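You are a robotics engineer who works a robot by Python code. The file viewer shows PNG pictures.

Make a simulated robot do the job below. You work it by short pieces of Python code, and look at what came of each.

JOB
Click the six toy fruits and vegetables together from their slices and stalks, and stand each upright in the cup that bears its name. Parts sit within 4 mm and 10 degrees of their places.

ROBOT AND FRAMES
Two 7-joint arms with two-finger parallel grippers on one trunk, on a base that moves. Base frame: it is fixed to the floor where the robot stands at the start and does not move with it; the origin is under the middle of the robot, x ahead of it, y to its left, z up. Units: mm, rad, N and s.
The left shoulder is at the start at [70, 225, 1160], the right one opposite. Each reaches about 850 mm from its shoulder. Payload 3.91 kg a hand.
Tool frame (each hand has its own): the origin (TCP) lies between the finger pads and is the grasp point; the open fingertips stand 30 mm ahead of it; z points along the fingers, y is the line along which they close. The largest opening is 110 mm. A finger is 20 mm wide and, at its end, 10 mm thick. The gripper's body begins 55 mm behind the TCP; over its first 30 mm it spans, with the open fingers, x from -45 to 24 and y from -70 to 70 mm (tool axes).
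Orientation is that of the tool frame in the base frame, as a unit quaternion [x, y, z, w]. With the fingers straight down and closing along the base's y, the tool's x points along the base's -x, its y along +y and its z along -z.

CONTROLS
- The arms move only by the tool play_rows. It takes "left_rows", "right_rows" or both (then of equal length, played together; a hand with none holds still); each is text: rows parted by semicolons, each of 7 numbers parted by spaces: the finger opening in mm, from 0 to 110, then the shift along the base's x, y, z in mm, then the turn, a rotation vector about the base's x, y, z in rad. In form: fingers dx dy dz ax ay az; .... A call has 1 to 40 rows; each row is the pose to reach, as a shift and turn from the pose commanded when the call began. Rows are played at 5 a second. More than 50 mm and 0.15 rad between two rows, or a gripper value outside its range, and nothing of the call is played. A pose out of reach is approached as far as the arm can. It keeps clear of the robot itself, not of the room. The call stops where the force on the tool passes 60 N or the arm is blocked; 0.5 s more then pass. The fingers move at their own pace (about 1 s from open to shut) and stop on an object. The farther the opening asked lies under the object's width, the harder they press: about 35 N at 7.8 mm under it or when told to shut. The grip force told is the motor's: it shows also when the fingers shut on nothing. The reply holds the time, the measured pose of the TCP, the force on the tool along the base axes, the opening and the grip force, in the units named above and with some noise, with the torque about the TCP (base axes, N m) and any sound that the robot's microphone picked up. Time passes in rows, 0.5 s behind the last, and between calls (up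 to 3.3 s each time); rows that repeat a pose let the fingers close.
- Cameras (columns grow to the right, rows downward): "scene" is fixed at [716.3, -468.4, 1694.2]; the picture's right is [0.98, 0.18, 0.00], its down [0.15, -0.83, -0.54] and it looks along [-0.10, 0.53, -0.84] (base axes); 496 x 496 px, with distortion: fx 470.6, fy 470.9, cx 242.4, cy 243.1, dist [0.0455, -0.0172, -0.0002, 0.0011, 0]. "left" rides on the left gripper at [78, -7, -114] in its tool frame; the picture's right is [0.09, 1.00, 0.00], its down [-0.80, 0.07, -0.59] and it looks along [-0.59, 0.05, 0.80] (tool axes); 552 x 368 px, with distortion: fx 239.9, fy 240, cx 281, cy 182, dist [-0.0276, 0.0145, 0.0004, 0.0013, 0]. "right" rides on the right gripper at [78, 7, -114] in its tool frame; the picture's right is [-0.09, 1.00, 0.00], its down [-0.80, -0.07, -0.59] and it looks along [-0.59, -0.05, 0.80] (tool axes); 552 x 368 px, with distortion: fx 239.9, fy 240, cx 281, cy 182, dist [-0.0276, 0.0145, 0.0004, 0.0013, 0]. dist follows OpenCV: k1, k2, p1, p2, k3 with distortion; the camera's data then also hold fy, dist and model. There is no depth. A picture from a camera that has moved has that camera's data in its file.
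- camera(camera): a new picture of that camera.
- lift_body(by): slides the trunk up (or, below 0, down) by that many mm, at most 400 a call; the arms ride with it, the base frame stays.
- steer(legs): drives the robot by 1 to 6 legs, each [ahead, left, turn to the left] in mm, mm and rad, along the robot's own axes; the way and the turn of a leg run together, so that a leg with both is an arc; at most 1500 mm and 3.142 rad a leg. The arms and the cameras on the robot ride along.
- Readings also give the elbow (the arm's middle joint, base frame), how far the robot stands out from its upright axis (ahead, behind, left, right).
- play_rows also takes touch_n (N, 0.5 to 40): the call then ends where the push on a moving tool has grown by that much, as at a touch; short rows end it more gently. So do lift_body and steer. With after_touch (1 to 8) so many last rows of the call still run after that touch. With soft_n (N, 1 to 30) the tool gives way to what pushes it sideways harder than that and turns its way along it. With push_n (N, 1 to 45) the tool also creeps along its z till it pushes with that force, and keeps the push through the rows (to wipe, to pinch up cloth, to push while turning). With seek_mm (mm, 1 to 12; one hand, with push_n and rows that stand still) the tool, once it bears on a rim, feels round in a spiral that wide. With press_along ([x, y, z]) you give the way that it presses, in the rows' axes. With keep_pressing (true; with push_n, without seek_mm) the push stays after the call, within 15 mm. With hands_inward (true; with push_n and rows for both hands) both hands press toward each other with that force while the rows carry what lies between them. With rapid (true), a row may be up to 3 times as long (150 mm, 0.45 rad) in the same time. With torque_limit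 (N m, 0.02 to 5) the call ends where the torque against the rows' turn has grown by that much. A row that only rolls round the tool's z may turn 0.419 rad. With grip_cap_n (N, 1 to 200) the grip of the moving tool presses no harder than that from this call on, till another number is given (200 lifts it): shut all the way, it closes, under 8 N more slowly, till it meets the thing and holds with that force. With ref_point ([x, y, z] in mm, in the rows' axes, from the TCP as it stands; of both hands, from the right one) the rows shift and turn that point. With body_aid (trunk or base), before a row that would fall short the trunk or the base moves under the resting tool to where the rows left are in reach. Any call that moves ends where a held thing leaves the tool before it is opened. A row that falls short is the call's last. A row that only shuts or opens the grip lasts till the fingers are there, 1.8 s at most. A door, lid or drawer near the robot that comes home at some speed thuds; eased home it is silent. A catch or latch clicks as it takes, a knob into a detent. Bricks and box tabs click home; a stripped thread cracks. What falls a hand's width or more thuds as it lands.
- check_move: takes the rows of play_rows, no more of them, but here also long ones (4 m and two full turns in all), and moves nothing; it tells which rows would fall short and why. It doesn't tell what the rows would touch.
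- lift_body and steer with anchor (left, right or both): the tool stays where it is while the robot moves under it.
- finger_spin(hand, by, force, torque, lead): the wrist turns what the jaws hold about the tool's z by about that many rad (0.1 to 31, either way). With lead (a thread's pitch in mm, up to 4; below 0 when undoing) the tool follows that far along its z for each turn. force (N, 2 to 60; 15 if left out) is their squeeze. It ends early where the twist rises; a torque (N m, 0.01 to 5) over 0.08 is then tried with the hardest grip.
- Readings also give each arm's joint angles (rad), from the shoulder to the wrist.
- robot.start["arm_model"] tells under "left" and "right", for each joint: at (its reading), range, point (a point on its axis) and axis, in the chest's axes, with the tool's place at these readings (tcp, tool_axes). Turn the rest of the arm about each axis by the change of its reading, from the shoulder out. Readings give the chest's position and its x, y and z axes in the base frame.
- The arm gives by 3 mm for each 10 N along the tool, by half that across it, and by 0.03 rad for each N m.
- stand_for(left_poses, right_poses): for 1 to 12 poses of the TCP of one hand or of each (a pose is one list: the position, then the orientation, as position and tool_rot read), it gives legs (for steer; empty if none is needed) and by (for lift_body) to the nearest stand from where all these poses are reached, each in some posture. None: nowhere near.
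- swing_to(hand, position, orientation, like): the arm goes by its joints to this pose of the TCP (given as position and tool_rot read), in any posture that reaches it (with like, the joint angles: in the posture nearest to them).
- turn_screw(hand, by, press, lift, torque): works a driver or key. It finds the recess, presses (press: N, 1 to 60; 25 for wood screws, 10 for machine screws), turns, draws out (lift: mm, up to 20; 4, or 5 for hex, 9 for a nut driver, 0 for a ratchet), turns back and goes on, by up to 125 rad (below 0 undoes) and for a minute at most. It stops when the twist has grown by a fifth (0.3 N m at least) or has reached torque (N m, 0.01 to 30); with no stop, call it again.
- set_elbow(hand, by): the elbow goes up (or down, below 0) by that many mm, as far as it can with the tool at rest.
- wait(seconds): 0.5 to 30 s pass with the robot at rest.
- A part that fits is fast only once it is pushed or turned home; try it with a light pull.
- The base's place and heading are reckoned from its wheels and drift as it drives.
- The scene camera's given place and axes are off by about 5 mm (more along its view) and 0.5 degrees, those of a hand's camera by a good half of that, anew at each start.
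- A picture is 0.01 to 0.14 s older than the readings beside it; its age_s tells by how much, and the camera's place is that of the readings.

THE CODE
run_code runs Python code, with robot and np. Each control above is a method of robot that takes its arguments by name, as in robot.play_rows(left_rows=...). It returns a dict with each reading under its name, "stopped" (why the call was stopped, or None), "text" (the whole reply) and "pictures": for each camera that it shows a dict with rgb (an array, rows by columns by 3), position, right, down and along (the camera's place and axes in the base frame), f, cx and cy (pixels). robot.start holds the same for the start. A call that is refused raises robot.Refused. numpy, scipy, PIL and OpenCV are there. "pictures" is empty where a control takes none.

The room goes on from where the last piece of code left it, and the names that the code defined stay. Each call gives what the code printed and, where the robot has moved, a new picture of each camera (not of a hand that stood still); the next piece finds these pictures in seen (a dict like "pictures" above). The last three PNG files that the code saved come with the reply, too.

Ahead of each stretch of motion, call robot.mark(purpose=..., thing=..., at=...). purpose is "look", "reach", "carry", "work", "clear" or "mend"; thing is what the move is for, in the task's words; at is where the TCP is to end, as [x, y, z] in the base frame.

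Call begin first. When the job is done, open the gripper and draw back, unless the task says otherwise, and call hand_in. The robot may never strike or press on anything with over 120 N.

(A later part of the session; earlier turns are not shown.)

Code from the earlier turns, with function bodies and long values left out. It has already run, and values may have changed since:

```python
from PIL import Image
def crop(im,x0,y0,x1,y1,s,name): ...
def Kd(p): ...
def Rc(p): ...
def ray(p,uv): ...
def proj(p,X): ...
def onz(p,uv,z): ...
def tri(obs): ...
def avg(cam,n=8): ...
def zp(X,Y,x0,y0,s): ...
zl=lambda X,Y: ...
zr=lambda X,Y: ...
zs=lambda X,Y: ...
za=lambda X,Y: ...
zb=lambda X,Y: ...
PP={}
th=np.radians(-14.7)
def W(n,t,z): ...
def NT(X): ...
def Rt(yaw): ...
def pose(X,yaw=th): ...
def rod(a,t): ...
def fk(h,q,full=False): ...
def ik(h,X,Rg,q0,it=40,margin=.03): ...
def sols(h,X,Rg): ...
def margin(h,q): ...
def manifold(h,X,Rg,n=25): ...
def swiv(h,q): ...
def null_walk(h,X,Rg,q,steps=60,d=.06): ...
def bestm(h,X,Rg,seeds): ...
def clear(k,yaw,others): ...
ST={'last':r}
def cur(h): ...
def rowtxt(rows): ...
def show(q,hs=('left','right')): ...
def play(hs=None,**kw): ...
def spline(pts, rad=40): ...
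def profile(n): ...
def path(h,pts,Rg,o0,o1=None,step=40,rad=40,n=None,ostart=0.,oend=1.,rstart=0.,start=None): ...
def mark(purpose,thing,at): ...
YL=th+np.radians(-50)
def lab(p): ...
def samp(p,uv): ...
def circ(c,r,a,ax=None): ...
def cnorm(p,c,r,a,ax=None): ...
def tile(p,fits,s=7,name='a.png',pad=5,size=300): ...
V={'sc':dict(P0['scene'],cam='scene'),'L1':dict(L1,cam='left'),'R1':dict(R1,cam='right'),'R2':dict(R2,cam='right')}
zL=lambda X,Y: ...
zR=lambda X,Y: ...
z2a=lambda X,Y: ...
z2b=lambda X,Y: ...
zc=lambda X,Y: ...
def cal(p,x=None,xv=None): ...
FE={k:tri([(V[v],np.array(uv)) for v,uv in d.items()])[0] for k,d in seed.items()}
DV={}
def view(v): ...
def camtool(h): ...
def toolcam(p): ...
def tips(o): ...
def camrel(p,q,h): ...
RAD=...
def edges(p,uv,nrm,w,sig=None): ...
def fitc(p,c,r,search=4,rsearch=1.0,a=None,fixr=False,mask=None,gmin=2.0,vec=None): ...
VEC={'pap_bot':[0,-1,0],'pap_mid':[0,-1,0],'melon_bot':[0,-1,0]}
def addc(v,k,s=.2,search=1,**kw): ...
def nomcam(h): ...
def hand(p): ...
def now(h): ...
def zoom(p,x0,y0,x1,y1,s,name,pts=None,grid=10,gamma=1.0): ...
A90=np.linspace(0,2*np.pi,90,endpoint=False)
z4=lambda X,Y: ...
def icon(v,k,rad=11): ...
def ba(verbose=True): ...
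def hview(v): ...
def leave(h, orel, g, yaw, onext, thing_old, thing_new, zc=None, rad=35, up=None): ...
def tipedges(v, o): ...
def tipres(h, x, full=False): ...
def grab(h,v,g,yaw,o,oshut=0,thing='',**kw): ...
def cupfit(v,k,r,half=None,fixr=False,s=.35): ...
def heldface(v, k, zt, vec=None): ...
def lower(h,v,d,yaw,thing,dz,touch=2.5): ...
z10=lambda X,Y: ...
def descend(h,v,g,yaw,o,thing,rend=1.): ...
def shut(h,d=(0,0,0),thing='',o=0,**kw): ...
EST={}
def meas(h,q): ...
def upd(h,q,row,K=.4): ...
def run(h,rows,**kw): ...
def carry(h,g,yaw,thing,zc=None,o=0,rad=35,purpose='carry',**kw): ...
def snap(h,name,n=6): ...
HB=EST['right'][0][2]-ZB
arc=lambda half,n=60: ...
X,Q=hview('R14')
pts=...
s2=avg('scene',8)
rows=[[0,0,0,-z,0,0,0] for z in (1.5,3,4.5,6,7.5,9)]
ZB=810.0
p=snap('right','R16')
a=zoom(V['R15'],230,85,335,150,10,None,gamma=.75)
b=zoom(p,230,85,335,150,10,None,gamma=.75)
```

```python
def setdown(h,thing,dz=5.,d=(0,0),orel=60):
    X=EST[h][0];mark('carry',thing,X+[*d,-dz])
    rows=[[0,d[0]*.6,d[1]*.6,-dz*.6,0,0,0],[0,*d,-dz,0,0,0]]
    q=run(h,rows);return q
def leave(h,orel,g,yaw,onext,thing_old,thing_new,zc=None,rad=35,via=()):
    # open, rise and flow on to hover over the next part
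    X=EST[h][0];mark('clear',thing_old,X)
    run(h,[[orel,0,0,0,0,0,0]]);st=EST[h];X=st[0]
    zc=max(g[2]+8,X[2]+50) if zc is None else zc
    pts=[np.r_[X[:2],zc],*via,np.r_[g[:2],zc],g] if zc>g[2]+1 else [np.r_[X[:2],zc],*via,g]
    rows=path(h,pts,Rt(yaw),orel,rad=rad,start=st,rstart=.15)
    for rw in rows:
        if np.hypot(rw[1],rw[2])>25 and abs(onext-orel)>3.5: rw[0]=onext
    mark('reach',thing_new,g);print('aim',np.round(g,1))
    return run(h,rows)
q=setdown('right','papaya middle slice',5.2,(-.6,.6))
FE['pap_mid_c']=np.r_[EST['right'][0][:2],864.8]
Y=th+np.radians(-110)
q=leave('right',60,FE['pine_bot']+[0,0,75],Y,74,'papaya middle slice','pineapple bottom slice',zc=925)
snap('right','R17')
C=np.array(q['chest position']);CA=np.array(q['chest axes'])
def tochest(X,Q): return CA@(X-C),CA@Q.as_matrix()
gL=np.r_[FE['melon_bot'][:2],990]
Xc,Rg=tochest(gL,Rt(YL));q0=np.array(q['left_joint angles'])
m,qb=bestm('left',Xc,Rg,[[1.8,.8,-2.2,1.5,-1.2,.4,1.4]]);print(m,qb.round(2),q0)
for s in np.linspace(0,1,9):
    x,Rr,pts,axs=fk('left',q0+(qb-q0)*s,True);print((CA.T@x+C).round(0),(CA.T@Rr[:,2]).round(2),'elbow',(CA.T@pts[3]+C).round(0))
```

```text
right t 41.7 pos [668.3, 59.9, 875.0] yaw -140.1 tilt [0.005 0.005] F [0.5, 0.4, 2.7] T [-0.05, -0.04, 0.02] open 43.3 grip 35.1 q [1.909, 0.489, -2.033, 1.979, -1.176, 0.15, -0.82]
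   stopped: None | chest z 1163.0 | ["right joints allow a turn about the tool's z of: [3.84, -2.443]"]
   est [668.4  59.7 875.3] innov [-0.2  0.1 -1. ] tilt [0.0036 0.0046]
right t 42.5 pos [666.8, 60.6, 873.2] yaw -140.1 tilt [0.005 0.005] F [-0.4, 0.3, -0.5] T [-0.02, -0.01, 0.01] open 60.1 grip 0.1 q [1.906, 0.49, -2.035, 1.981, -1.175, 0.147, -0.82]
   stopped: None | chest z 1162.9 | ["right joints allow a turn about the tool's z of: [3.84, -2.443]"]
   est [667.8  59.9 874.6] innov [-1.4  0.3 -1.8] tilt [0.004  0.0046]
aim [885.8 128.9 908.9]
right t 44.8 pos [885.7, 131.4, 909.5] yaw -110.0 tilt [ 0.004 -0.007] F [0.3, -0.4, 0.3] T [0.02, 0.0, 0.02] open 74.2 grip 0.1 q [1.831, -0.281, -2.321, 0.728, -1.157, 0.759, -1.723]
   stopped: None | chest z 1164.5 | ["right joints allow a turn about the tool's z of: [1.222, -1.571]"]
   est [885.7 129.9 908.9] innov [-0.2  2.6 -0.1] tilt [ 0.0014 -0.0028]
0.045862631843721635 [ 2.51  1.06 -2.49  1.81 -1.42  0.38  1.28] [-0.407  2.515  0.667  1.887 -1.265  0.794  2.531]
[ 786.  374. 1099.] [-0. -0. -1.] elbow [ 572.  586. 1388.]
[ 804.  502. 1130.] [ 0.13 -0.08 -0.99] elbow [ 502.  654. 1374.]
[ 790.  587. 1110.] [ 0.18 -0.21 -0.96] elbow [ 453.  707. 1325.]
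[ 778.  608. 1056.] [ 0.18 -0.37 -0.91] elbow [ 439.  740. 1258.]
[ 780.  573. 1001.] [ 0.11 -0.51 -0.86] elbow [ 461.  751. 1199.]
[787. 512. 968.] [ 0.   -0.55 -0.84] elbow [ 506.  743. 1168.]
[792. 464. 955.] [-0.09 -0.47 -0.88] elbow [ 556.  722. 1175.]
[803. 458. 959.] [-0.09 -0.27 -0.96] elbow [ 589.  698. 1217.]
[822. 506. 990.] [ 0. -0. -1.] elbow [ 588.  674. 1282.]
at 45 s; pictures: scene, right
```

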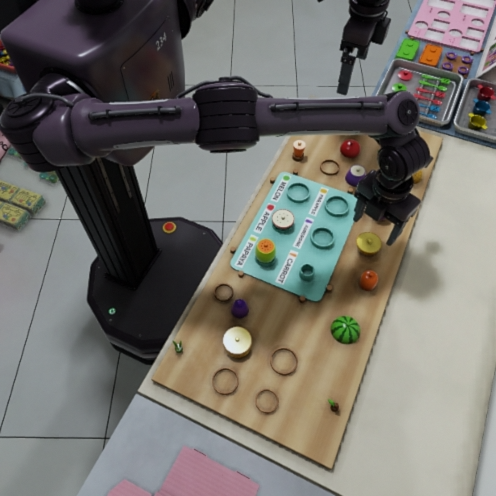

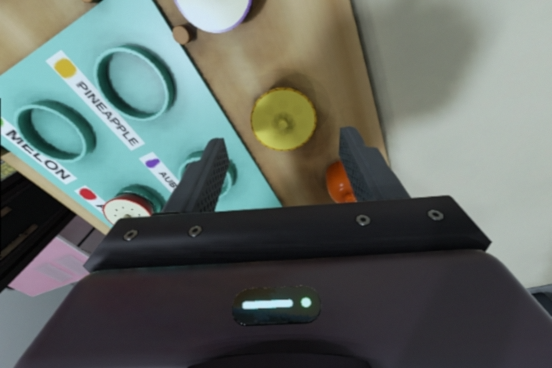

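```python
seedsL=[[1.8,.8,-2.2,1.5,-1.2,.4,1.4],[1.8,0,-2.1,1.3,-1.2,.4,2.0]]
for k,zs_ in [('melon_bot',(860,915,950)),('carrot_bot',(875,930,960)),('apple_top',(843,930)),('pap_top',(843,930)),('pine_top',(843,930)),('aub_stalk',(843,930)),('pine_crown',(843,930)),('aub_bot',(860,930)),('cup_carrot',(880,940)),('cup_pap',(900,950)),('cup_aub',(860,980)),('cup_melon',(860,950)),('cup_pine',(900,980))]:
    for z in zs_:
        Xc,Rg=tochest(np.r_[(FE[k] if k in FE else PP[k])[:2],z],Rt(YL));m,qb=bestm('left',Xc,Rg,seedsL);print(k,z,round(m,2),None if qb is None else qb.round(2))
for k,z in [('melon_bot',930),('carrot_bot',950)]:
    Xc,Rg=tochest(np.r_[FE[k][:2],z],Rt(YL));m,qb=bestm('left',Xc,Rg,seedsL);print(k,qb.round(2))
    for s in np.linspace(0,1,9):
        x,Rr,pts,axs=fk('left',q0+(qb-q0)*s,True);print('  ',(CA.T@x+C).round(0),(CA.T@Rr[:,2]).round(2),'elbow',(CA.T@pts[3]+C).round(0))
```

```text
melon_bot 860 0.23 [ 2.06  1.14 -2.34  1.77 -1.22  0.13  1.29]
melon_bot 915 0.14 [ 2.27  1.12 -2.42  1.81 -1.31  0.23  1.3 ]
melon_bot 950 0.09 [ 2.37  1.11 -2.43  1.81 -1.38  0.29  1.29]
carrot_bot 875 0.28 [ 2.08  0.91 -2.26  2.23 -1.17  0.08  1.94]
carrot_bot 930 0.23 [ 2.3   0.9  -2.3   2.28 -1.2   0.25  1.97]
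carrot_bot 960 0.22 [ 2.42  0.89 -2.31  2.29 -1.22  0.35  1.98]
apple_top 843 0.32 [ 1.92  0.87 -2.25  1.72 -1.13  0.16  1.51]
apple_top 930 0.22 [ 2.18  0.86 -2.31  1.78 -1.24  0.32  1.53]
pap_top 843 0.3 [ 1.73  0.63 -2.27  0.89 -1.16  0.47  1.03]
pap_top 930 0.19 [ 1.95  0.61 -2.37  0.96 -1.26  0.58  1.01]
pine_top 843 0.29 [ 1.69  0.32 -2.28  0.77 -1.15  0.55  1.23]
pine_top 930 0.21 [ 1.89  0.32 -2.36  0.85 -1.23  0.67  1.23]
aub_stalk 843 0.29 [ 1.7   0.47 -2.24  0.82 -1.17  0.49  1.12]
aub_stalk 930 0.2 [ 1.9   0.47 -2.34  0.9  -1.26  0.61  1.11]
pine_crown 843 0.32 [ 1.81  0.66 -2.2   1.33 -1.14  0.3   1.37]
pine_crown 930 0.23 [ 2.07  0.63 -2.33  1.4  -1.19  0.46  1.4 ]
aub_bot 860 0.34 [ 1.8   0.2  -2.22  1.09 -1.12  0.46  1.63]
aub_bot 930 0.29 [ 1.97  0.19 -2.28  1.15 -1.15  0.6   1.65]
cup_carrot 880 0.2 [ 1.78 -0.21 -2.01  1.07 -1.23  0.41  2.01]
cup_carrot 940 0.2 [ 1.93 -0.2  -2.01  1.11 -1.26  0.54  2.02]
cup_pap 900 0.3 [ 1.92 -0.1  -1.95  1.55 -1.16  0.36  2.36]
cup_pap 950 0.31 [ 2.06 -0.09 -1.93  1.57 -1.16  0.49  2.38]
cup_aub 860 0.41 [ 1.87  0.07 -2.15  1.41 -1.06  0.38  2.06]
cup_aub 980 0.39 [ 2.18  0.06 -2.18  1.48 -1.06  0.65  2.1 ]
cup_melon 860 0.39 [ 1.97  0.46 -2.18  1.98 -1.05  0.16  2.16]
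cup_melon 950 0.39 [ 2.24  0.47 -2.17  2.05 -1.08  0.4   2.2 ]
cup_pine 900 0.37 [ 2.    0.35 -2.18  1.62 -1.1   0.38  1.94]
cup_pine 980 0.34 [ 2.21  0.33 -2.21  1.65 -1.12  0.57  1.95]
melon_bot [ 2.31  1.12 -2.41  1.81 -1.35  0.25  1.29]
   [ 786.  374. 1099.] [-0. -0. -1.] elbow [ 572.  586. 1388.]
   [ 807.  500. 1125.] [ 0.13 -0.06 -0.99] elbow [ 506.  651. 1375.]
   [ 796.  589. 1104.] [ 0.19 -0.17 -0.97] elbow [ 459.  703. 1330.]
   [ 783.  619. 1047.] [ 0.19 -0.3  -0.93] elbow [ 442.  736. 1268.]
   [781. 593. 985.] [ 0.13 -0.43 -0.89] elbow [ 457.  750. 1209.]
   [786. 537. 941.] [ 0.04 -0.48 -0.88] elbow [ 496.  746. 1171.]
   [792. 487. 917.] [-0.05 -0.43 -0.9 ] elbow [ 544.  728. 1166.]
   [802. 472. 912.] [-0.07 -0.26 -0.96] elbow [ 584.  705. 1195.]
   [822. 506. 930.] [ 0. -0. -1.] elbow [ 599.  680. 1249.]
carrot_bot [ 2.35  0.91 -2.27  2.29 -1.24  0.31  1.97]
   [ 786.  374. 1099.] [-0. -0. -1.] elbow [ 572.  586. 1388.]
   [ 793.  485. 1115.] [ 0.1  -0.09 -0.99] elbow [ 506.  656. 1370.]
   [ 777.  543. 1086.] [ 0.14 -0.23 -0.96] elbow [ 463.  710. 1318.]
   [ 763.  534. 1038.] [ 0.12 -0.4  -0.91] elbow [ 455.  741. 1250.]
   [753. 473. 998.] [ 0.04 -0.53 -0.84] elbow [ 482.  748. 1191.]
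   [736. 396. 978.] [-0.08 -0.57 -0.82] elbow [ 533.  733. 1163.]
   [710. 340. 967.] [-0.16 -0.47 -0.87] elbow [ 586.  705. 1174.]
   [694. 329. 954.] [-0.14 -0.27 -0.95] elbow [ 621.  670. 1222.]
   [703. 369. 950.] [ 0. -0. -1.] elbow [ 622.  635. 1294.]
at 45 s; pictures: none, as the robot has not moved
```

```python
gL=np.r_[FE['melon_bot'][:2],955]
Xc,Rg=tochest(gL,Rt(YL));m,qb=bestm('left',Xc,Rg,seedsL);print(m,qb.round(2))
mark('reach','melon bottom slice',gL)
q=robot.swing_to(hand='left',position=[float(v) for v in gL],orientation=[float(v) for v in Rt(YL).as_quat()],like=[float(v) for v in qb])
ST['last']=q;show(q);upd('left',q,None);print(EST['left'][0])
upd('right',q,np.zeros(7))
p=snap('left','L2');zoom(p,120,0,450,210,4.5,'a.png',pts=proj(p,np.array(list(FE.values()))))
p=snap('right','R17');zoom(p,150,0,450,210,5,'b.png',pts=proj(p,np.array(list(FE.values()))))
```

```text
0.09166473350820548 [ 2.4   1.1  -2.46  1.82 -1.37  0.31  1.29]
left t 51.3 pos [821.8, 506.3, 954.5] yaw -50.1 tilt [-0.002 -0.003] F [0.5, -0.2, 0.1] T [0.02, -0.05, 0.03] open 110.2 grip 0.0 q [2.344, 1.134, -2.351, 1.822, -1.436, 0.274, 1.288]
right t 51.3 pos [884.7, 131.9, 907.8] yaw -110.0 tilt [ 0.004 -0.007] F [0.2, -0.2, 0.1] T [0.01, 0.04, 0.01] open 74.2 grip 0.1 q [1.84, -0.279, -2.332, 0.738, -1.141, 0.768, -1.709]
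   stopped: None | chest z 1162.6 | []
[822.65759957 506.20696522 954.16674831]
   est [885.6 130.8 908.5] innov [-0.4  2.  -1.1] tilt [ 0.0024 -0.0047]
at 51 s; pictures: scene, left, a.png, b.png
```

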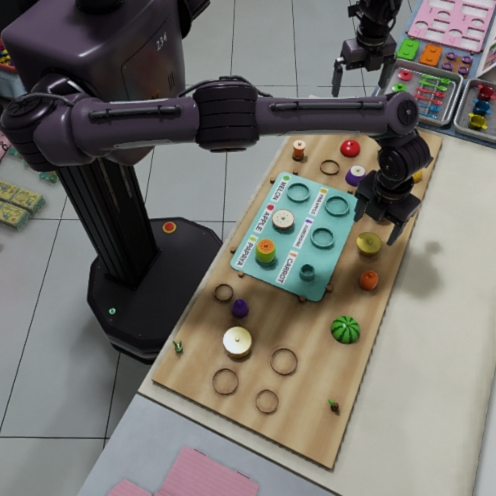

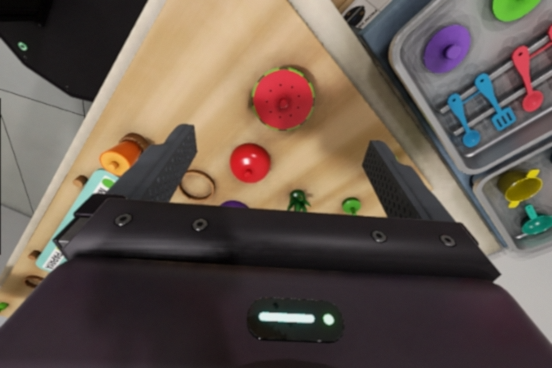

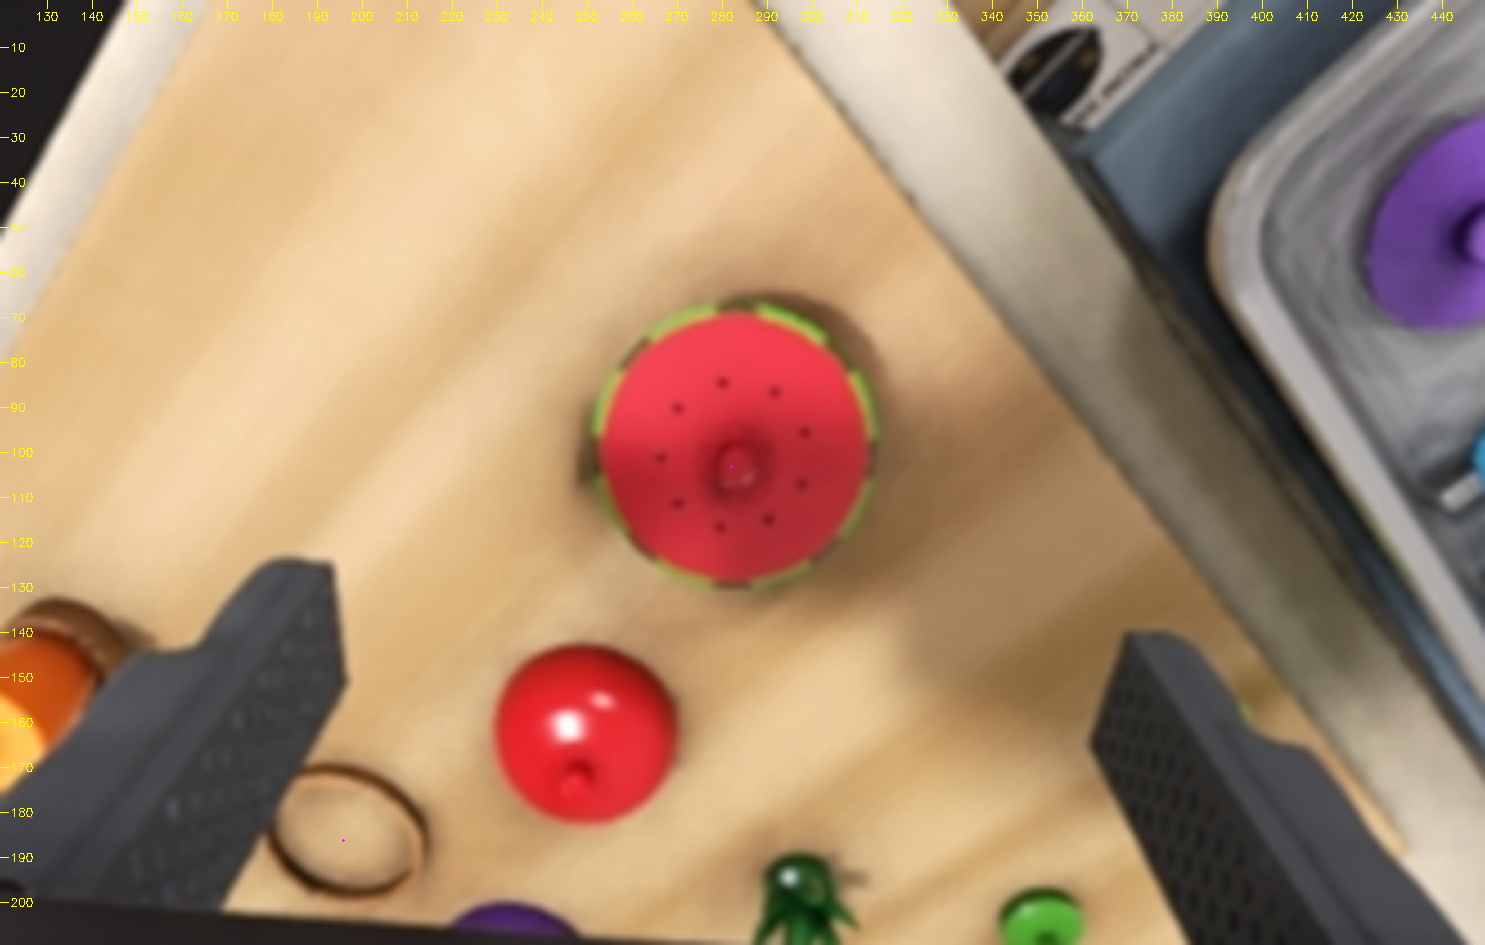

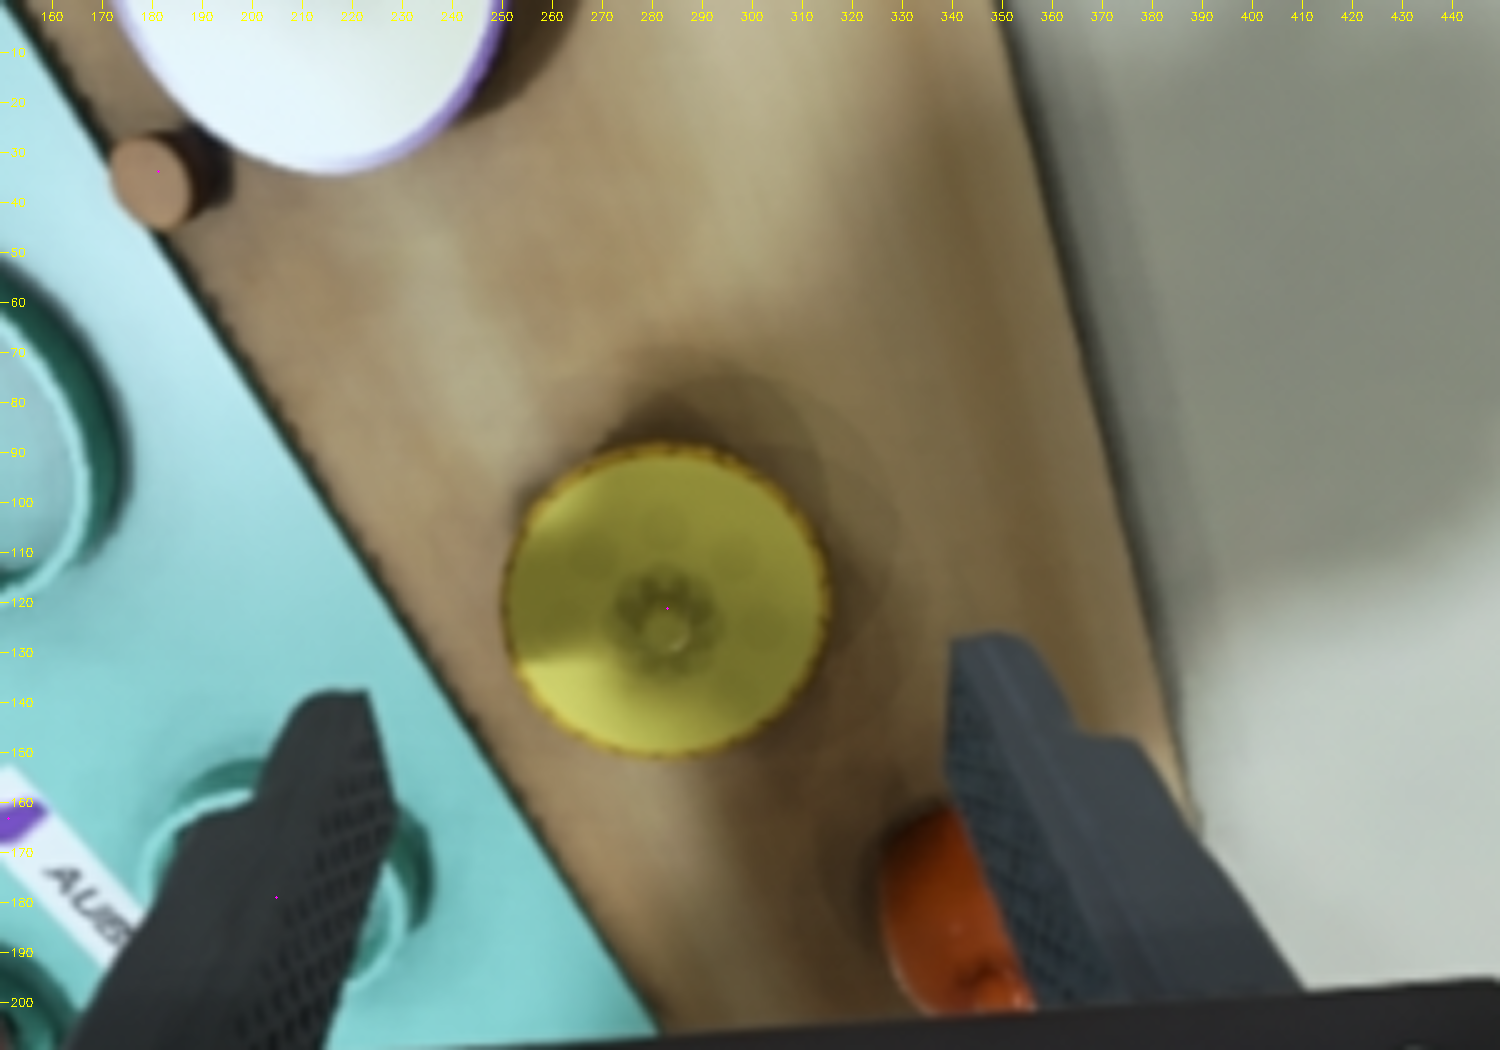

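```python
fits={}
VEC['pine_bot']=VEC['pine_mid']=[0,1,0]
addc('R17','pine_bot',search=3);addc('R17','d8',s=.3,search=4)
for k in ['i_pine']: icon('R17',k,13)
for v,k in [('sc','i_pine'),('R1','i_pine'),('L1','i_pine'),('sc','i_melon'),('R1','i_melon')]: icon(v,k,13)
cupfit('R17','cup_pine',24.5);cupfit('R17','cup_melon',24)
addc('L2','melon_bot',search=3);addc('L2','carrot_bot',search=3,s=.4,mask=lambda e:e[:,0]<128)
ba(['pine_bot','cup_pine','cup_melon','melon_bot','carrot_bot','i_pine']);print(DV['R17'].round(2),DV['L2'].round(2))
tile(None,fits)
```

```text
R17 pine_bot [884.6 128.2 833.9] 25.61 0.14 90
R17 d8 [866.3 222.7 819.1] 5.71 0.08 90
R17 i_pine [776.8 268.5 816.3] [0.3 1.2]
sc i_pine [777.  269.3 816.3] [-0.2 -0.1]
R1 i_pine [777.2 269.2 816.3] [ 0.  -0.2]
L1 i_pine [777.4 269.3 816.3] [ 0.1 -0.2]
sc i_melon [684.4 294.  816.6] [-0.  -0.2]
R1 i_melon [684.6 293.6 816.6] [0.1 0. ]
R17 cup_pine [808.78 225.22 823.91] 25.42 0.1
R17 cup_melon [714.43 250.19 824.17] 25.11 0.05
L2 melon_bot [822.  508.4 839.7] 27.46 0.12 90
L2 carrot_bot [702.3 371.2 857.8] 14.64 0.11 67
scene [ 5.64 -4.28 -3.08  1.41 -7.08 -2.08] +- [3.33 2.8  1.81 2.67 3.27 2.34] 
left [-0.95  1.05  6.2   1.94  2.75 -3.79] +- [0.55 0.69 1.1  3.59 2.96 1.44] [-0.2 -0.3  0.3 -0.3  1.3 -0. ]
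right [-0.8   0.96  2.8  -1.36  0.21  4.48] +- [0.34 0.55 0.68 2.43 1.83 1.11] [ 0.4  0.4  0.1  0.5 -0.5 -0.   0.  -0.4  0.6  0.7]
pine_bot [885.7 129.  833.9] [0.5 0.5 1. ] {'sc': (-0.1, 0.0), 'R1': (0.0, 0.1), 'R17': (0.0, -0.0)}
cup_pine [810.5 225.7 824.3] [0.6 0.5 1.1] {'sc': (-0.2, -0.2), 'L1': (-0.0, 0.1), 'R17': (0.0, -0.0)}
cup_melon [718.  250.2 825.6] [0.6 0.5 1.1] {'sc': (0.0, -0.8), 'R1': (0.0, -0.1), 'L1': (-0.4, -0.0), 'R17': (0.1, -0.1)}
melon_bot [822.6 507.3 838.8] [0.6 0.7 1.3] {'sc': (-0.0, 0.2), 'L1': (0.1, 0.0), 'R1': (0.0, 0.1), 'L2': (-0.1, -0.0)}
carrot_bot [703.2 369.4 857.4] [0.5 0.7 1.1] {'sc': (0.1, -0.1), 'R1': (-0.1, -0.2), 'L2': (0.2, 0.2)}
i_pine [777.4 269.4 815.2] [0.5 0.5 1. ] {'sc': (0.1, 0.3), 'R1': (-0.1, 0.0), 'L1': (0.2, -0.0), 'R17': (-0.1, 0.1)}
[ 0.26 -0.81 -0.2   1.39  0.27  0.6 ] [-0.09  0.51  0.43 -1.02  0.57 -1.31]
at 51 s; pictures: a.png
```

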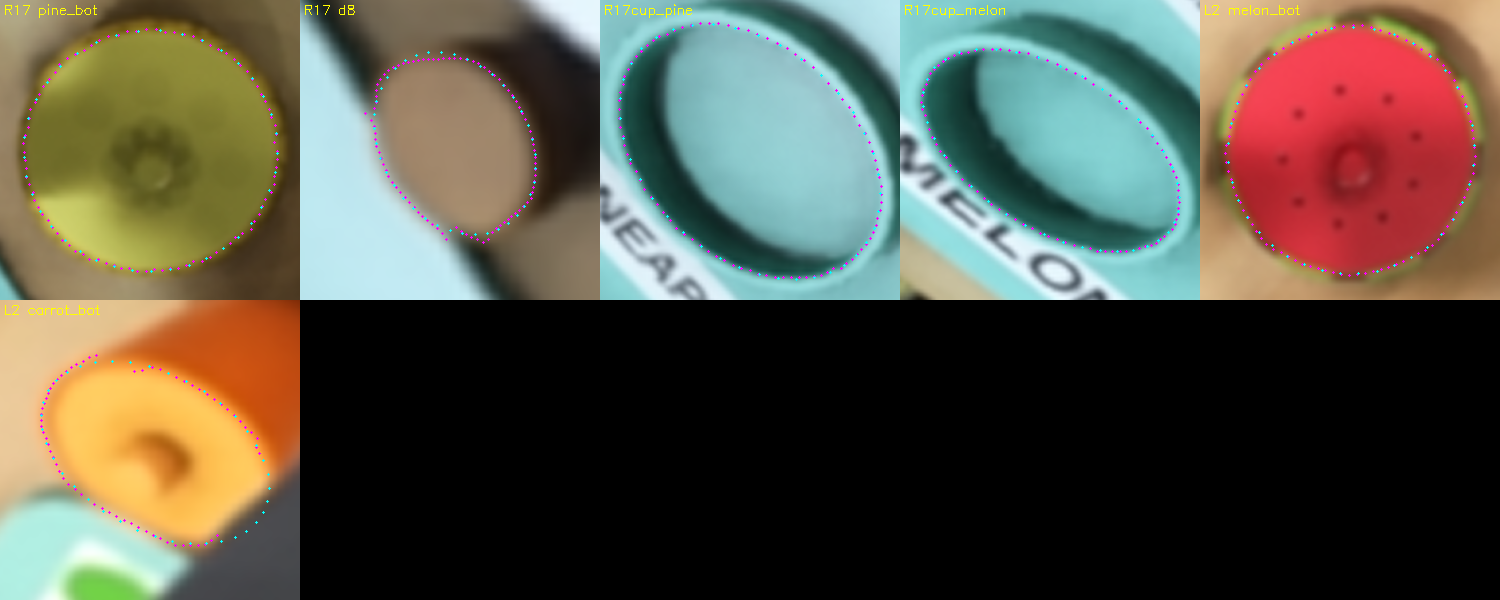

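```python
def sync(h,v): EST[h]=hview(v)
def grab(h,g,yaw,o,thing,oshut=0,rend=.7,**kw):
    st=EST[h];rows=path(h,[g],Rt(yaw),o,step=22,start=st)
    mark('reach',thing,g);rows+=[[oshut,*rows[-1][1:]]];print('aim',np.round(g,1))
    return run(h,rows,**kw)
RAD['pine_bot']=25.6
sync('right','R17');g=FE['pine_bot']+[0,0,22]
q=grab('right',g,Y,74,'pineapple bottom slice')
p=snap('right','R18');X,Q=hand(V['R18'])
f=fitc(p,FE['pine_bot'],25.6,search=4,vec=[0,1,0]);HT=Q.inv().apply(f['c']-X);print('held',f['c'],f['r'],f['res'],HT)
if q['right_opening']>48 and f['res']<.3:
    g=np.r_[FE['cup_pine'][:2],890]-np.r_[Rt(Y).apply([HT[0],0,0])[:2],0]
    q=carry('right',g,Y,'pineapple bottom slice',zc=905,step=35)
    p=snap('right','R19');zoom(p,150,0,450,210,5,'a.png',grid=20,pts=proj(p,np.vstack([circ(FE['cup_pine'],25.3,A90),np.array(list(FE.values()))])))
```

```text
aim [885.7 129.  855.9]
right t 54.4 pos [883.4, 126.4, 856.7] yaw -109.9 tilt [0. 0.] F [0.7, -0.5, -0.4] T [0.0, 0.03, 0.01] open 51.7 grip 34.9 q [1.737, -0.267, -2.349, 0.726, -1.072, 0.698, -1.686]
   stopped: None | chest z 1162.6 | ["right joints allow a turn about the tool's z of: [1.396, -1.571]"]
   est [884.9 127.9 856.1] innov [-1.9 -3.   0.4] tilt [0.0004 0.0001]
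held [885.97901405 129.41050541 833.90278924] 25.672941719272213 0.1633189519760637 [ 1.86514304 -0.03168537 22.17493938]
aim [809.4 224.2 890. ]
right t 56.9 pos [808.6, 223.2, 890.0] yaw -109.9 tilt [0. 0.] F [-0.1, 0.4, 0.0] T [-0.04, 0.04, -0.01] open 51.7 grip 34.7 q [1.864, -0.241, -2.08, 1.11, -1.161, 0.503, -1.417]
   stopped: None | chest z 1162.6 | ["right joints allow a turn about the tool's z of: [4.538, -1.396]"]
   est [809.1 223.7 889.8] innov [-0.7 -1.2 -0.4] tilt [ 0.0001 -0.0001]
at 57 s; pictures: scene, right, a.png
```

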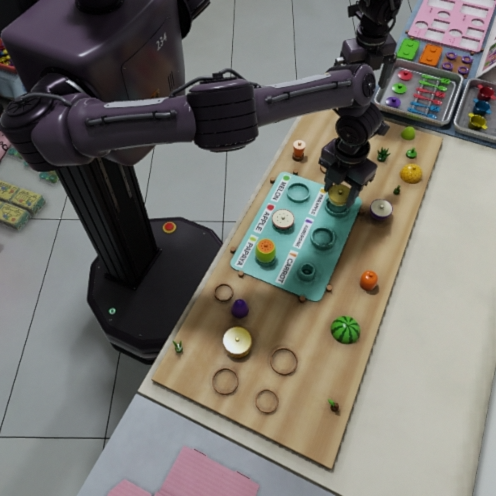

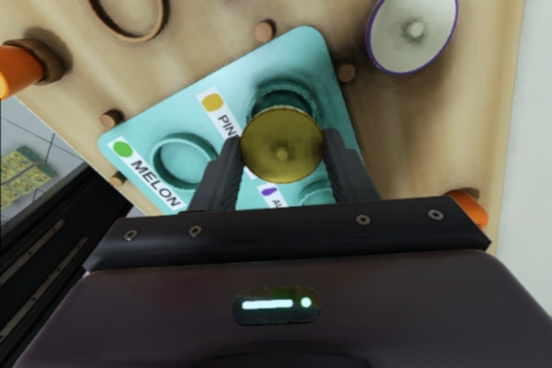

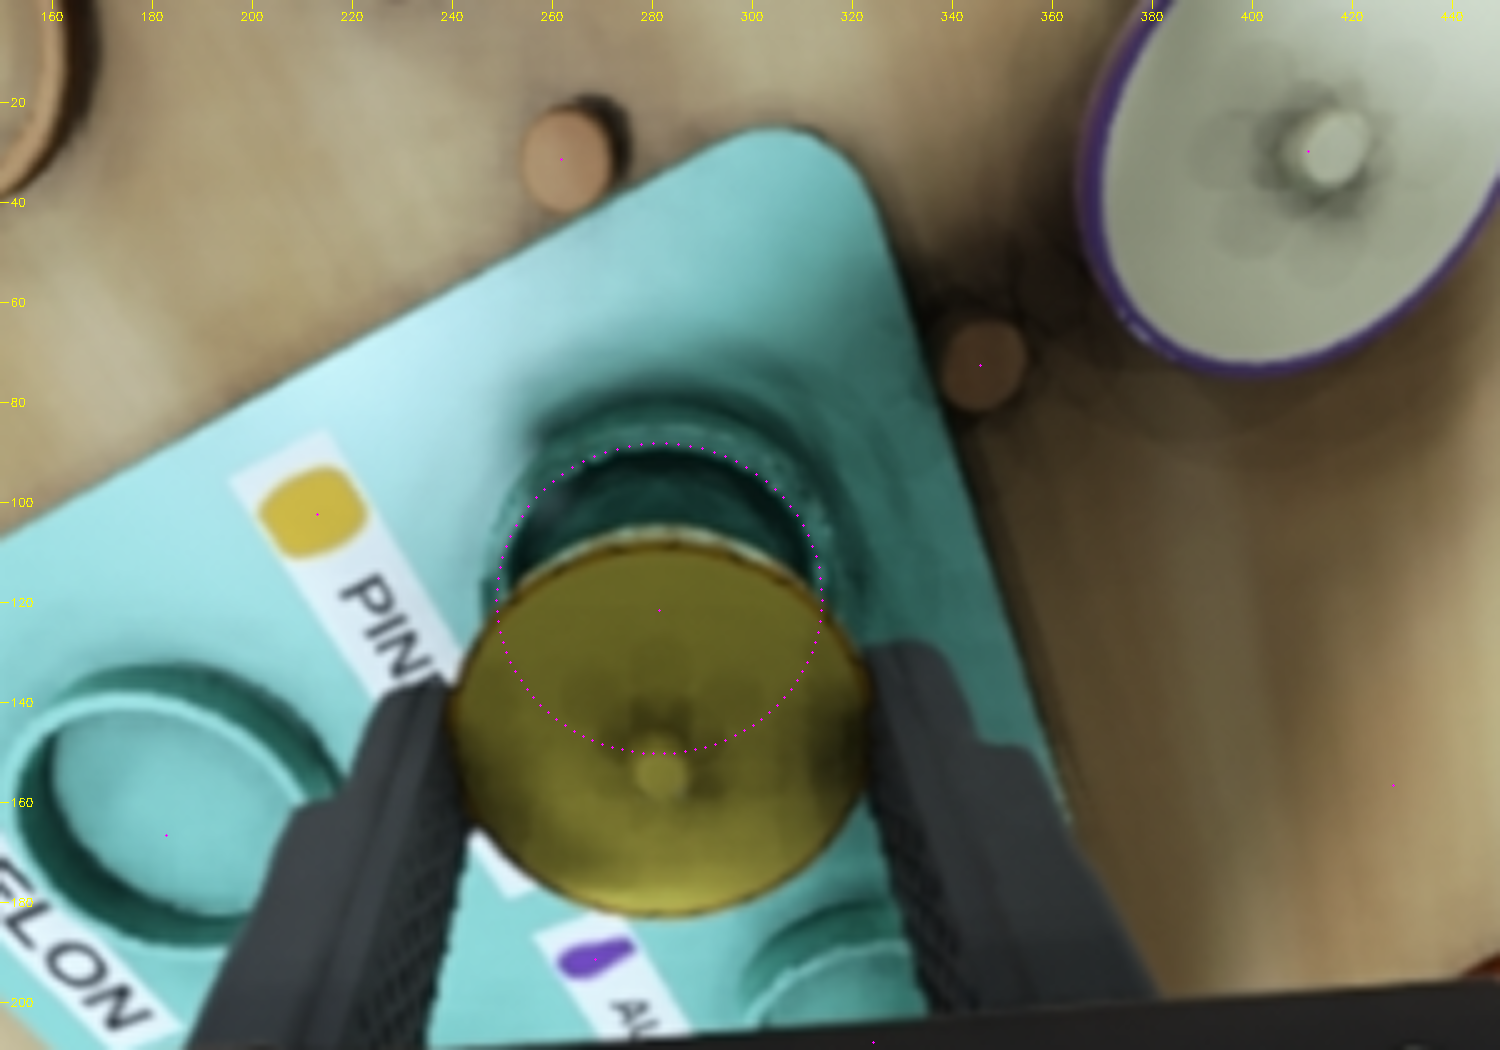

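```python
fits={}
addc('R19','d7',s=.3,search=3);addc('R19','d8',s=.3,search=3);icon('R19','i_pine',13);icon('R19','i_melon',13);addc('R19','aub_bot',search=3)
cupfit('R19','cup_pine',24.6,1.0,fixr=True,s=.6)
ba(['cup_pine','aub_bot']);sync('right','R19');X,Q=EST['right']
c=X+Q.apply(HT);d=FE['cup_pine'][:2]-c[:2];print(d,c)
def lower(h,d,thing,dz,touch=2.5):
    zs_=list(np.arange(5,dz-6,5))+list(np.arange(dz-6,dz+7,3.))
    rows=[[0,*d,-z,0,0,0] for z in zs_]
    mark('carry',thing,EST[h][0]+[*d,-dz]);print('aim',(EST[h][0]+[*d,-dz]).round(1))
    return run(h,rows,touch_n=touch)
assert np.linalg.norm(d)<3
q=lower('right',d,'pineapple bottom slice',c[2]-838.5)
zf=EST['right'][0][2]-HT[2];print('face z',zf)
p=snap('right','R20');zoom(p,190,60,380,200,7,'a.png')
if abs(zf-838.7)<2:
    FE['pine_bot_c']=EST['right'][0]+EST['right'][1].apply(HT)
    Y=th+np.radians(-104)
    q=leave('right',70,np.r_[FE['pine_mid'][:2],905],Y,74,'pineapple bottom slice','pineapple middle slice',zc=930)
    p=snap('right','R21');zoom(p,150,0,450,210,5,'b.png')
```

```text
R19 d7 [839.6 279.2 820.6] 5.6 0.11 77
R19 d8 [868.1 222.8 819.9] 6.03 0.07 90
R19 i_pine [776.9 269.9 815.2] [-0.9 -0.1]
R19 i_melon [685.5 294.3 816.9] [ 0.  -1.4]
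R19 aub_bot [908.6 225.2 837.9] 23.59 0.05 62
R19 cup_pine [810.59 225.76 824.35] 24.6 0.16
scene [ 5.03 -4.61 -3.04  1.05 -6.5  -2.36] +- [3.21 2.77 1.8  2.62 3.14 2.27] 
left [-0.98  1.08  6.16  2.09  2.92 -3.78] +- [0.55 0.68 1.08 3.45 2.96 1.44] [-0.2 -0.3  0.3 -0.3  1.3 -0. ]
right [-0.77  0.99  2.84 -1.2   0.06  4.42] +- [0.33 0.55 0.67 2.4  1.78 1.09] [ 0.4  0.4  0.1  0.5 -0.5 -0.   0.1 -0.4  0.6  0.7]
cup_pine [810.5 225.7 824.6] [0.5 0.5 1. ] {'sc': (-0.2, -0.3), 'L1': (-0.1, 0.1), 'R17': (0.1, -0.1), 'R19': (-0.2, 0.1)}
aub_bot [908.6 225.  837.8] [0.5 0.5 1. ] {'sc': (-0.0, 0.0), 'L1': (0.1, 0.0), 'R19': (0.0, 0.0)}
[0.38689608 0.67742229] [810.1204664  225.05021338 867.46931819]
aim [809.5 224.2 860.7]
right t 59.2 pos [809.9, 223.4, 860.8] yaw -109.9 tilt [-0.001 -0.003] F [-0.7, -0.6, -0.2] T [0.01, 0.0, 0.0] open 51.7 grip 34.5 q [1.805, -0.257, -2.112, 1.082, -1.126, 0.469, -1.415]
   stopped: stopped in row 9 (right hand): the force on the tool changed by as much as was asked; the commanded pose now lies on the row's line, as far along as the tool got | chest z 1162.6 | ["right joints allow a turn about the tool's z of: [4.538, -1.222]", "stopped in row 9 (right hand): the force on the tool changed by as much as was asked; the commanded pose now lies on the row's line, as far along as the tool got"]
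   est [809.6 223.9 860. ] innov [ 0.4 -0.8  5.3] tilt [-0.     -0.0011]
face z 837.8367563936342
right t 60.0 pos [809.6, 222.9, 861.0] yaw -109.9 tilt [-0.002 -0.001] F [0.1, 0.0, -0.2] T [0.01, -0.01, 0.03] open 69.5 grip 0.1 q [1.806, -0.255, -2.112, 1.084, -1.126, 0.471, -1.417]
   stopped: None | chest z 1162.6 | ["right joints allow a turn about the tool's z of: [4.538, -1.222]"]
   est [809.6 223.5 860.1] innov [-0.  -1.   0.2] tilt [-0.0005 -0.0014]
aim [ 646.3 -141.5  905. ]
right t 63.9 pos [646.8, -142.2, 907.0] yaw -104.1 tilt [-0.001  0.002] F [0.4, -0.7, -0.5] T [-0.01, -0.01, 0.0] open 73.6 grip 0.0 q [2.204, 0.96, -2.349, 1.941, -1.225, 0.241, -2.016]
   stopped: None | chest z 1161.8 | ["right joints allow a turn about the tool's z of: [5.061, -1.047]"]
   est [ 646.4 -141.6  905.7] innov [ 0.2 -0.2  1.7] tilt [-0.0009  0.0007]
at 64 s; pictures: scene, right, a.png, b.png
```

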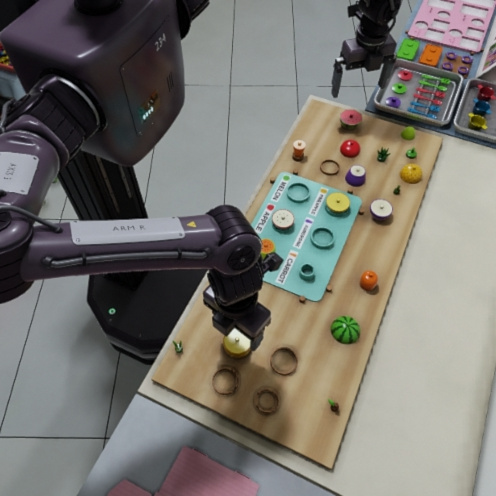

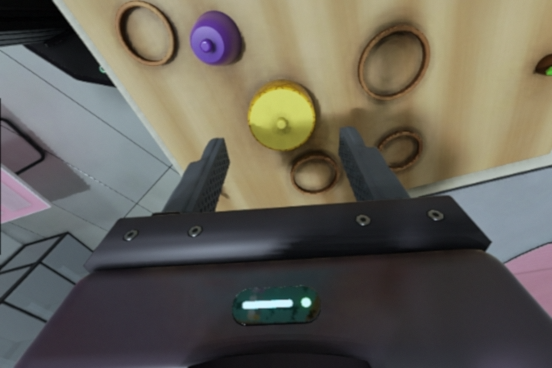

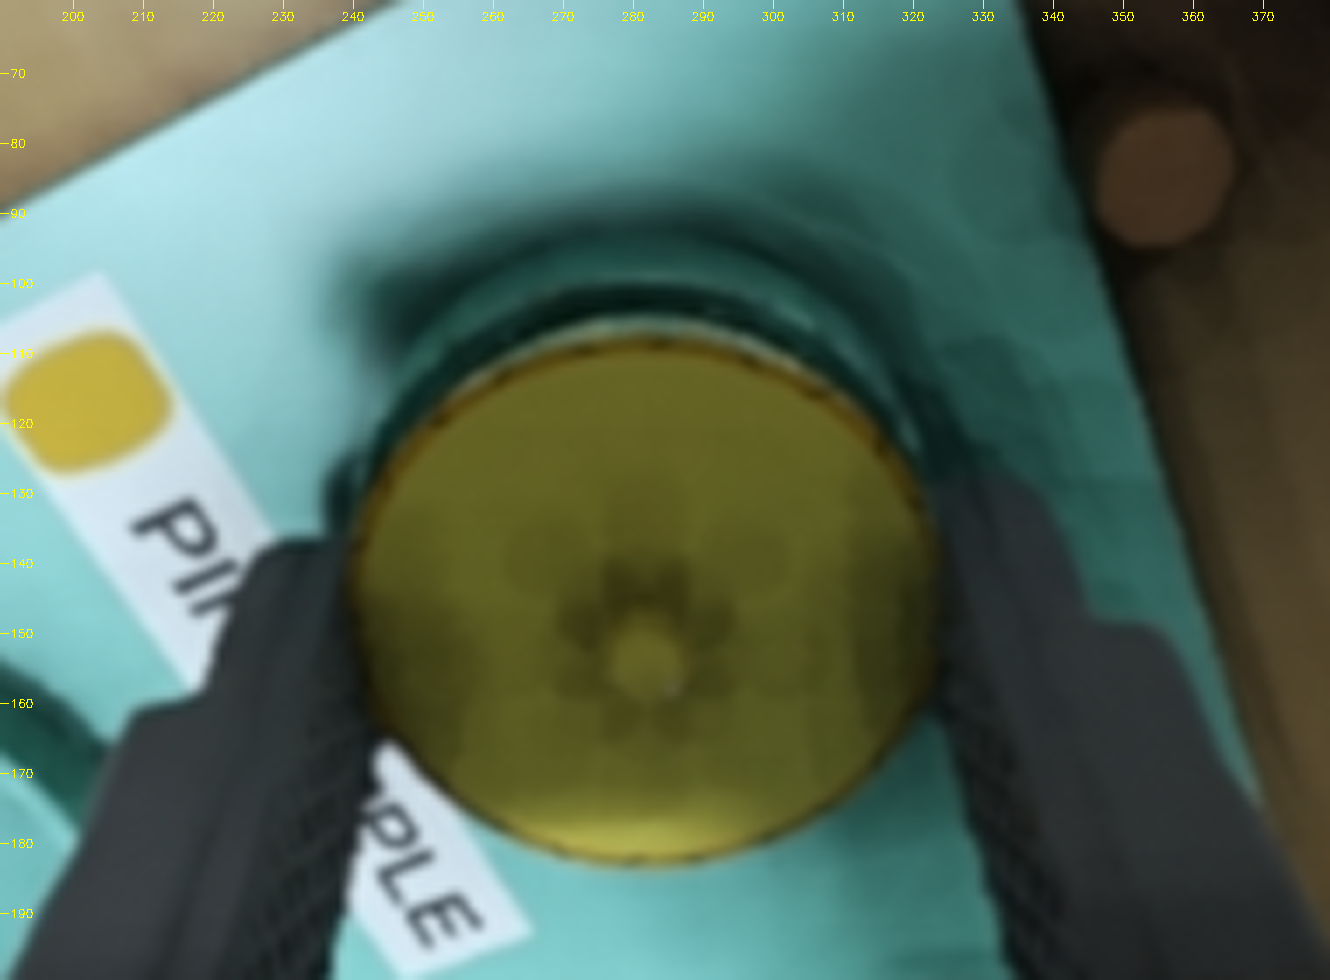

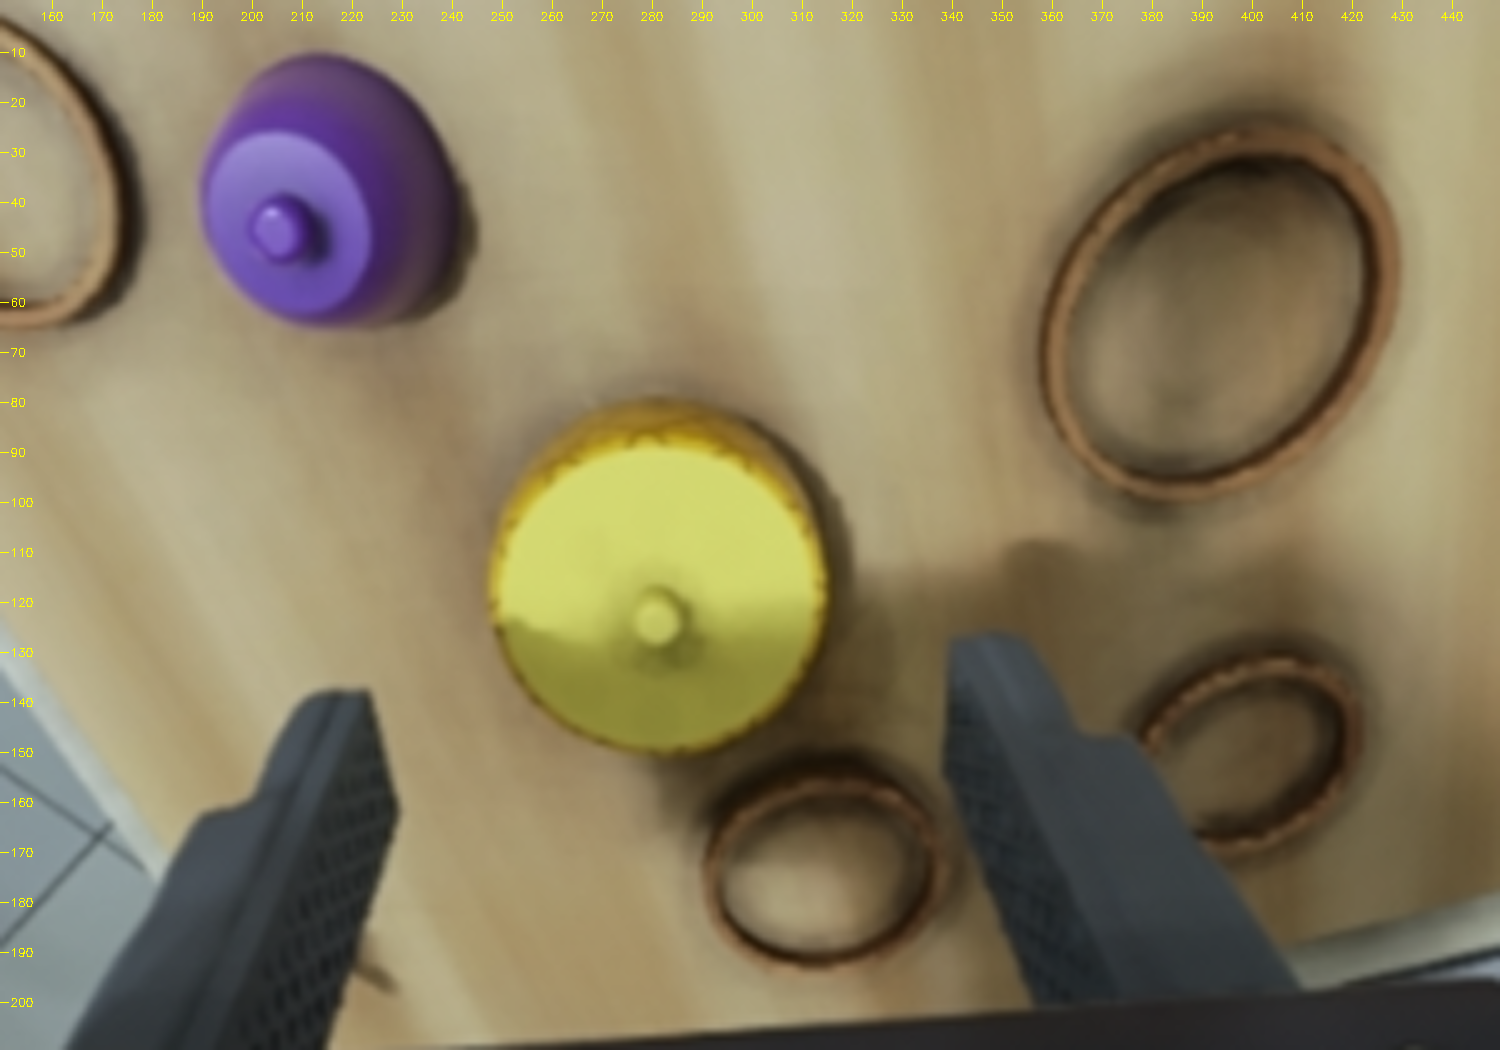

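```python
fits={}
RAD['pine_mid']=25.8
addc('R21','pine_mid',search=3)
RAD['aub_top']=11.;addc('R21','aub_top',search=3,s=.25);addc('R2','aub_top',search=2,s=.6)
ba(['pine_mid','aub_top']);sync('right','R21');print(DV['R21'].round(2))
tile(None,fits,name='b.png')
g=np.r_[FE['pine_mid'][:2],ZB+35.5]
q=grab('right',g,Y,74,'pineapple middle slice')
p=snap('right','R22');X,Q=hand(V['R22'])
f=fitc(p,FE['pine_mid'],25.8,search=4,vec=[0,1,0]);HT=Q.inv().apply(f['c']-X);HB=X[2]-ZB;print('held',f['c'],f['r'],f['res'],HT,HB)
if q['right_opening']>48 and f['res']<.3:
    g=np.r_[FE['pine_bot_c'][:2],838.3+HB+22]-np.r_[Rt(Y).apply([HT[0],0,0])[:2],0]
    q=carry('right',g,Y,'pineapple middle slice',zc=925,step=40)
    p=snap('right','R23');zoom(p,190,50,380,200,7,'a.png')
```

```text
R21 pine_mid [ 646.1 -140.9  833.8] 25.6 0.17 89
R21 aub_top [636.6 -68.4 839.7] 10.68 0.12 80
R2 aub_top [637.7 -67.9 839.7] 10.47 0.08 79
scene [ 4.76 -5.   -3.24  0.69 -6.31 -2.34] +- [3.19 2.77 1.76 2.62 3.12 2.22] 
left [-0.98  1.07  6.15  2.06  2.91 -3.75] +- [0.55 0.68 1.08 3.45 2.95 1.43] [-0.2 -0.3  0.3 -0.3  1.3  0. ]
right [-0.8   1.02  2.86 -1.05  0.16  4.59] +- [0.33 0.54 0.67 2.4  1.76 1.09] [ 0.4  0.4  0.1  0.6 -0.5  0.   0.1 -0.4  0.6  0.6]
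pine_mid [ 646.2 -141.4  833.7] [0.5 0.4 0.8] {'sc': (0.1, -0.0), 'R1': (0.0, -0.0), 'R2': (-1.1, -0.0), 'R6': (-0.0, -0.0), 'R10': (0.0, -0.0), 'R21': (0.0, 0.1)}
aub_top [636.5 -68.5 838.5] [0.7 0.5 1.6] {'sc': (-0.4, 0.5), 'R2': (0.1, 0.5), 'R21': (-0.0, -0.1)}
[ 0.28  0.23 -0.27 -0.34  0.24  0.44]
aim [ 646.2 -141.4  845.5]
right t 66.2 pos [646.5, -140.6, 846.0] yaw -104.1 tilt [-0.006  0.003] F [-0.7, -0.2, -0.3] T [-0.02, -0.01, 0.03] open 54.6 grip 34.6 q [1.948, 0.979, -2.236, 1.881, -1.18, 0.098, -2.051]
   stopped: None | chest z 1163.4 | ["right joints allow a turn about the tool's z of: [5.061, -1.047]"]
   est [ 646.7 -141.1  845.7] innov [1.2 0.6 0.5] tilt [-0.0025  0.0015]
held [ 645.80942002 -142.25656579  833.65072258] 25.729123624474486 0.18353945014982648 [-1.39572486 -0.18289728 12.06399468] 35.71432327551747
aim [811.3 226.6 896. ]
right t 70.3 pos [809.7, 226.9, 892.8] yaw -104.2 tilt [0. 0.] F [0.1, -0.3, 0.1] T [-0.01, -0.01, 0.01] open 54.6 grip 34.6 q [1.838, -0.243, -2.032, 1.073, -1.218, 0.471, -1.557]
   stopped: None | chest z 1162.9 | ["right joints allow a turn about the tool's z of: [4.712, -1.571]"]
   est [810.9 226.7 894.7] innov [-1.   0.3 -3.4] tilt [-0.0001  0.    ]
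at 70 s; pictures: scene, right, b.png, a.png
```

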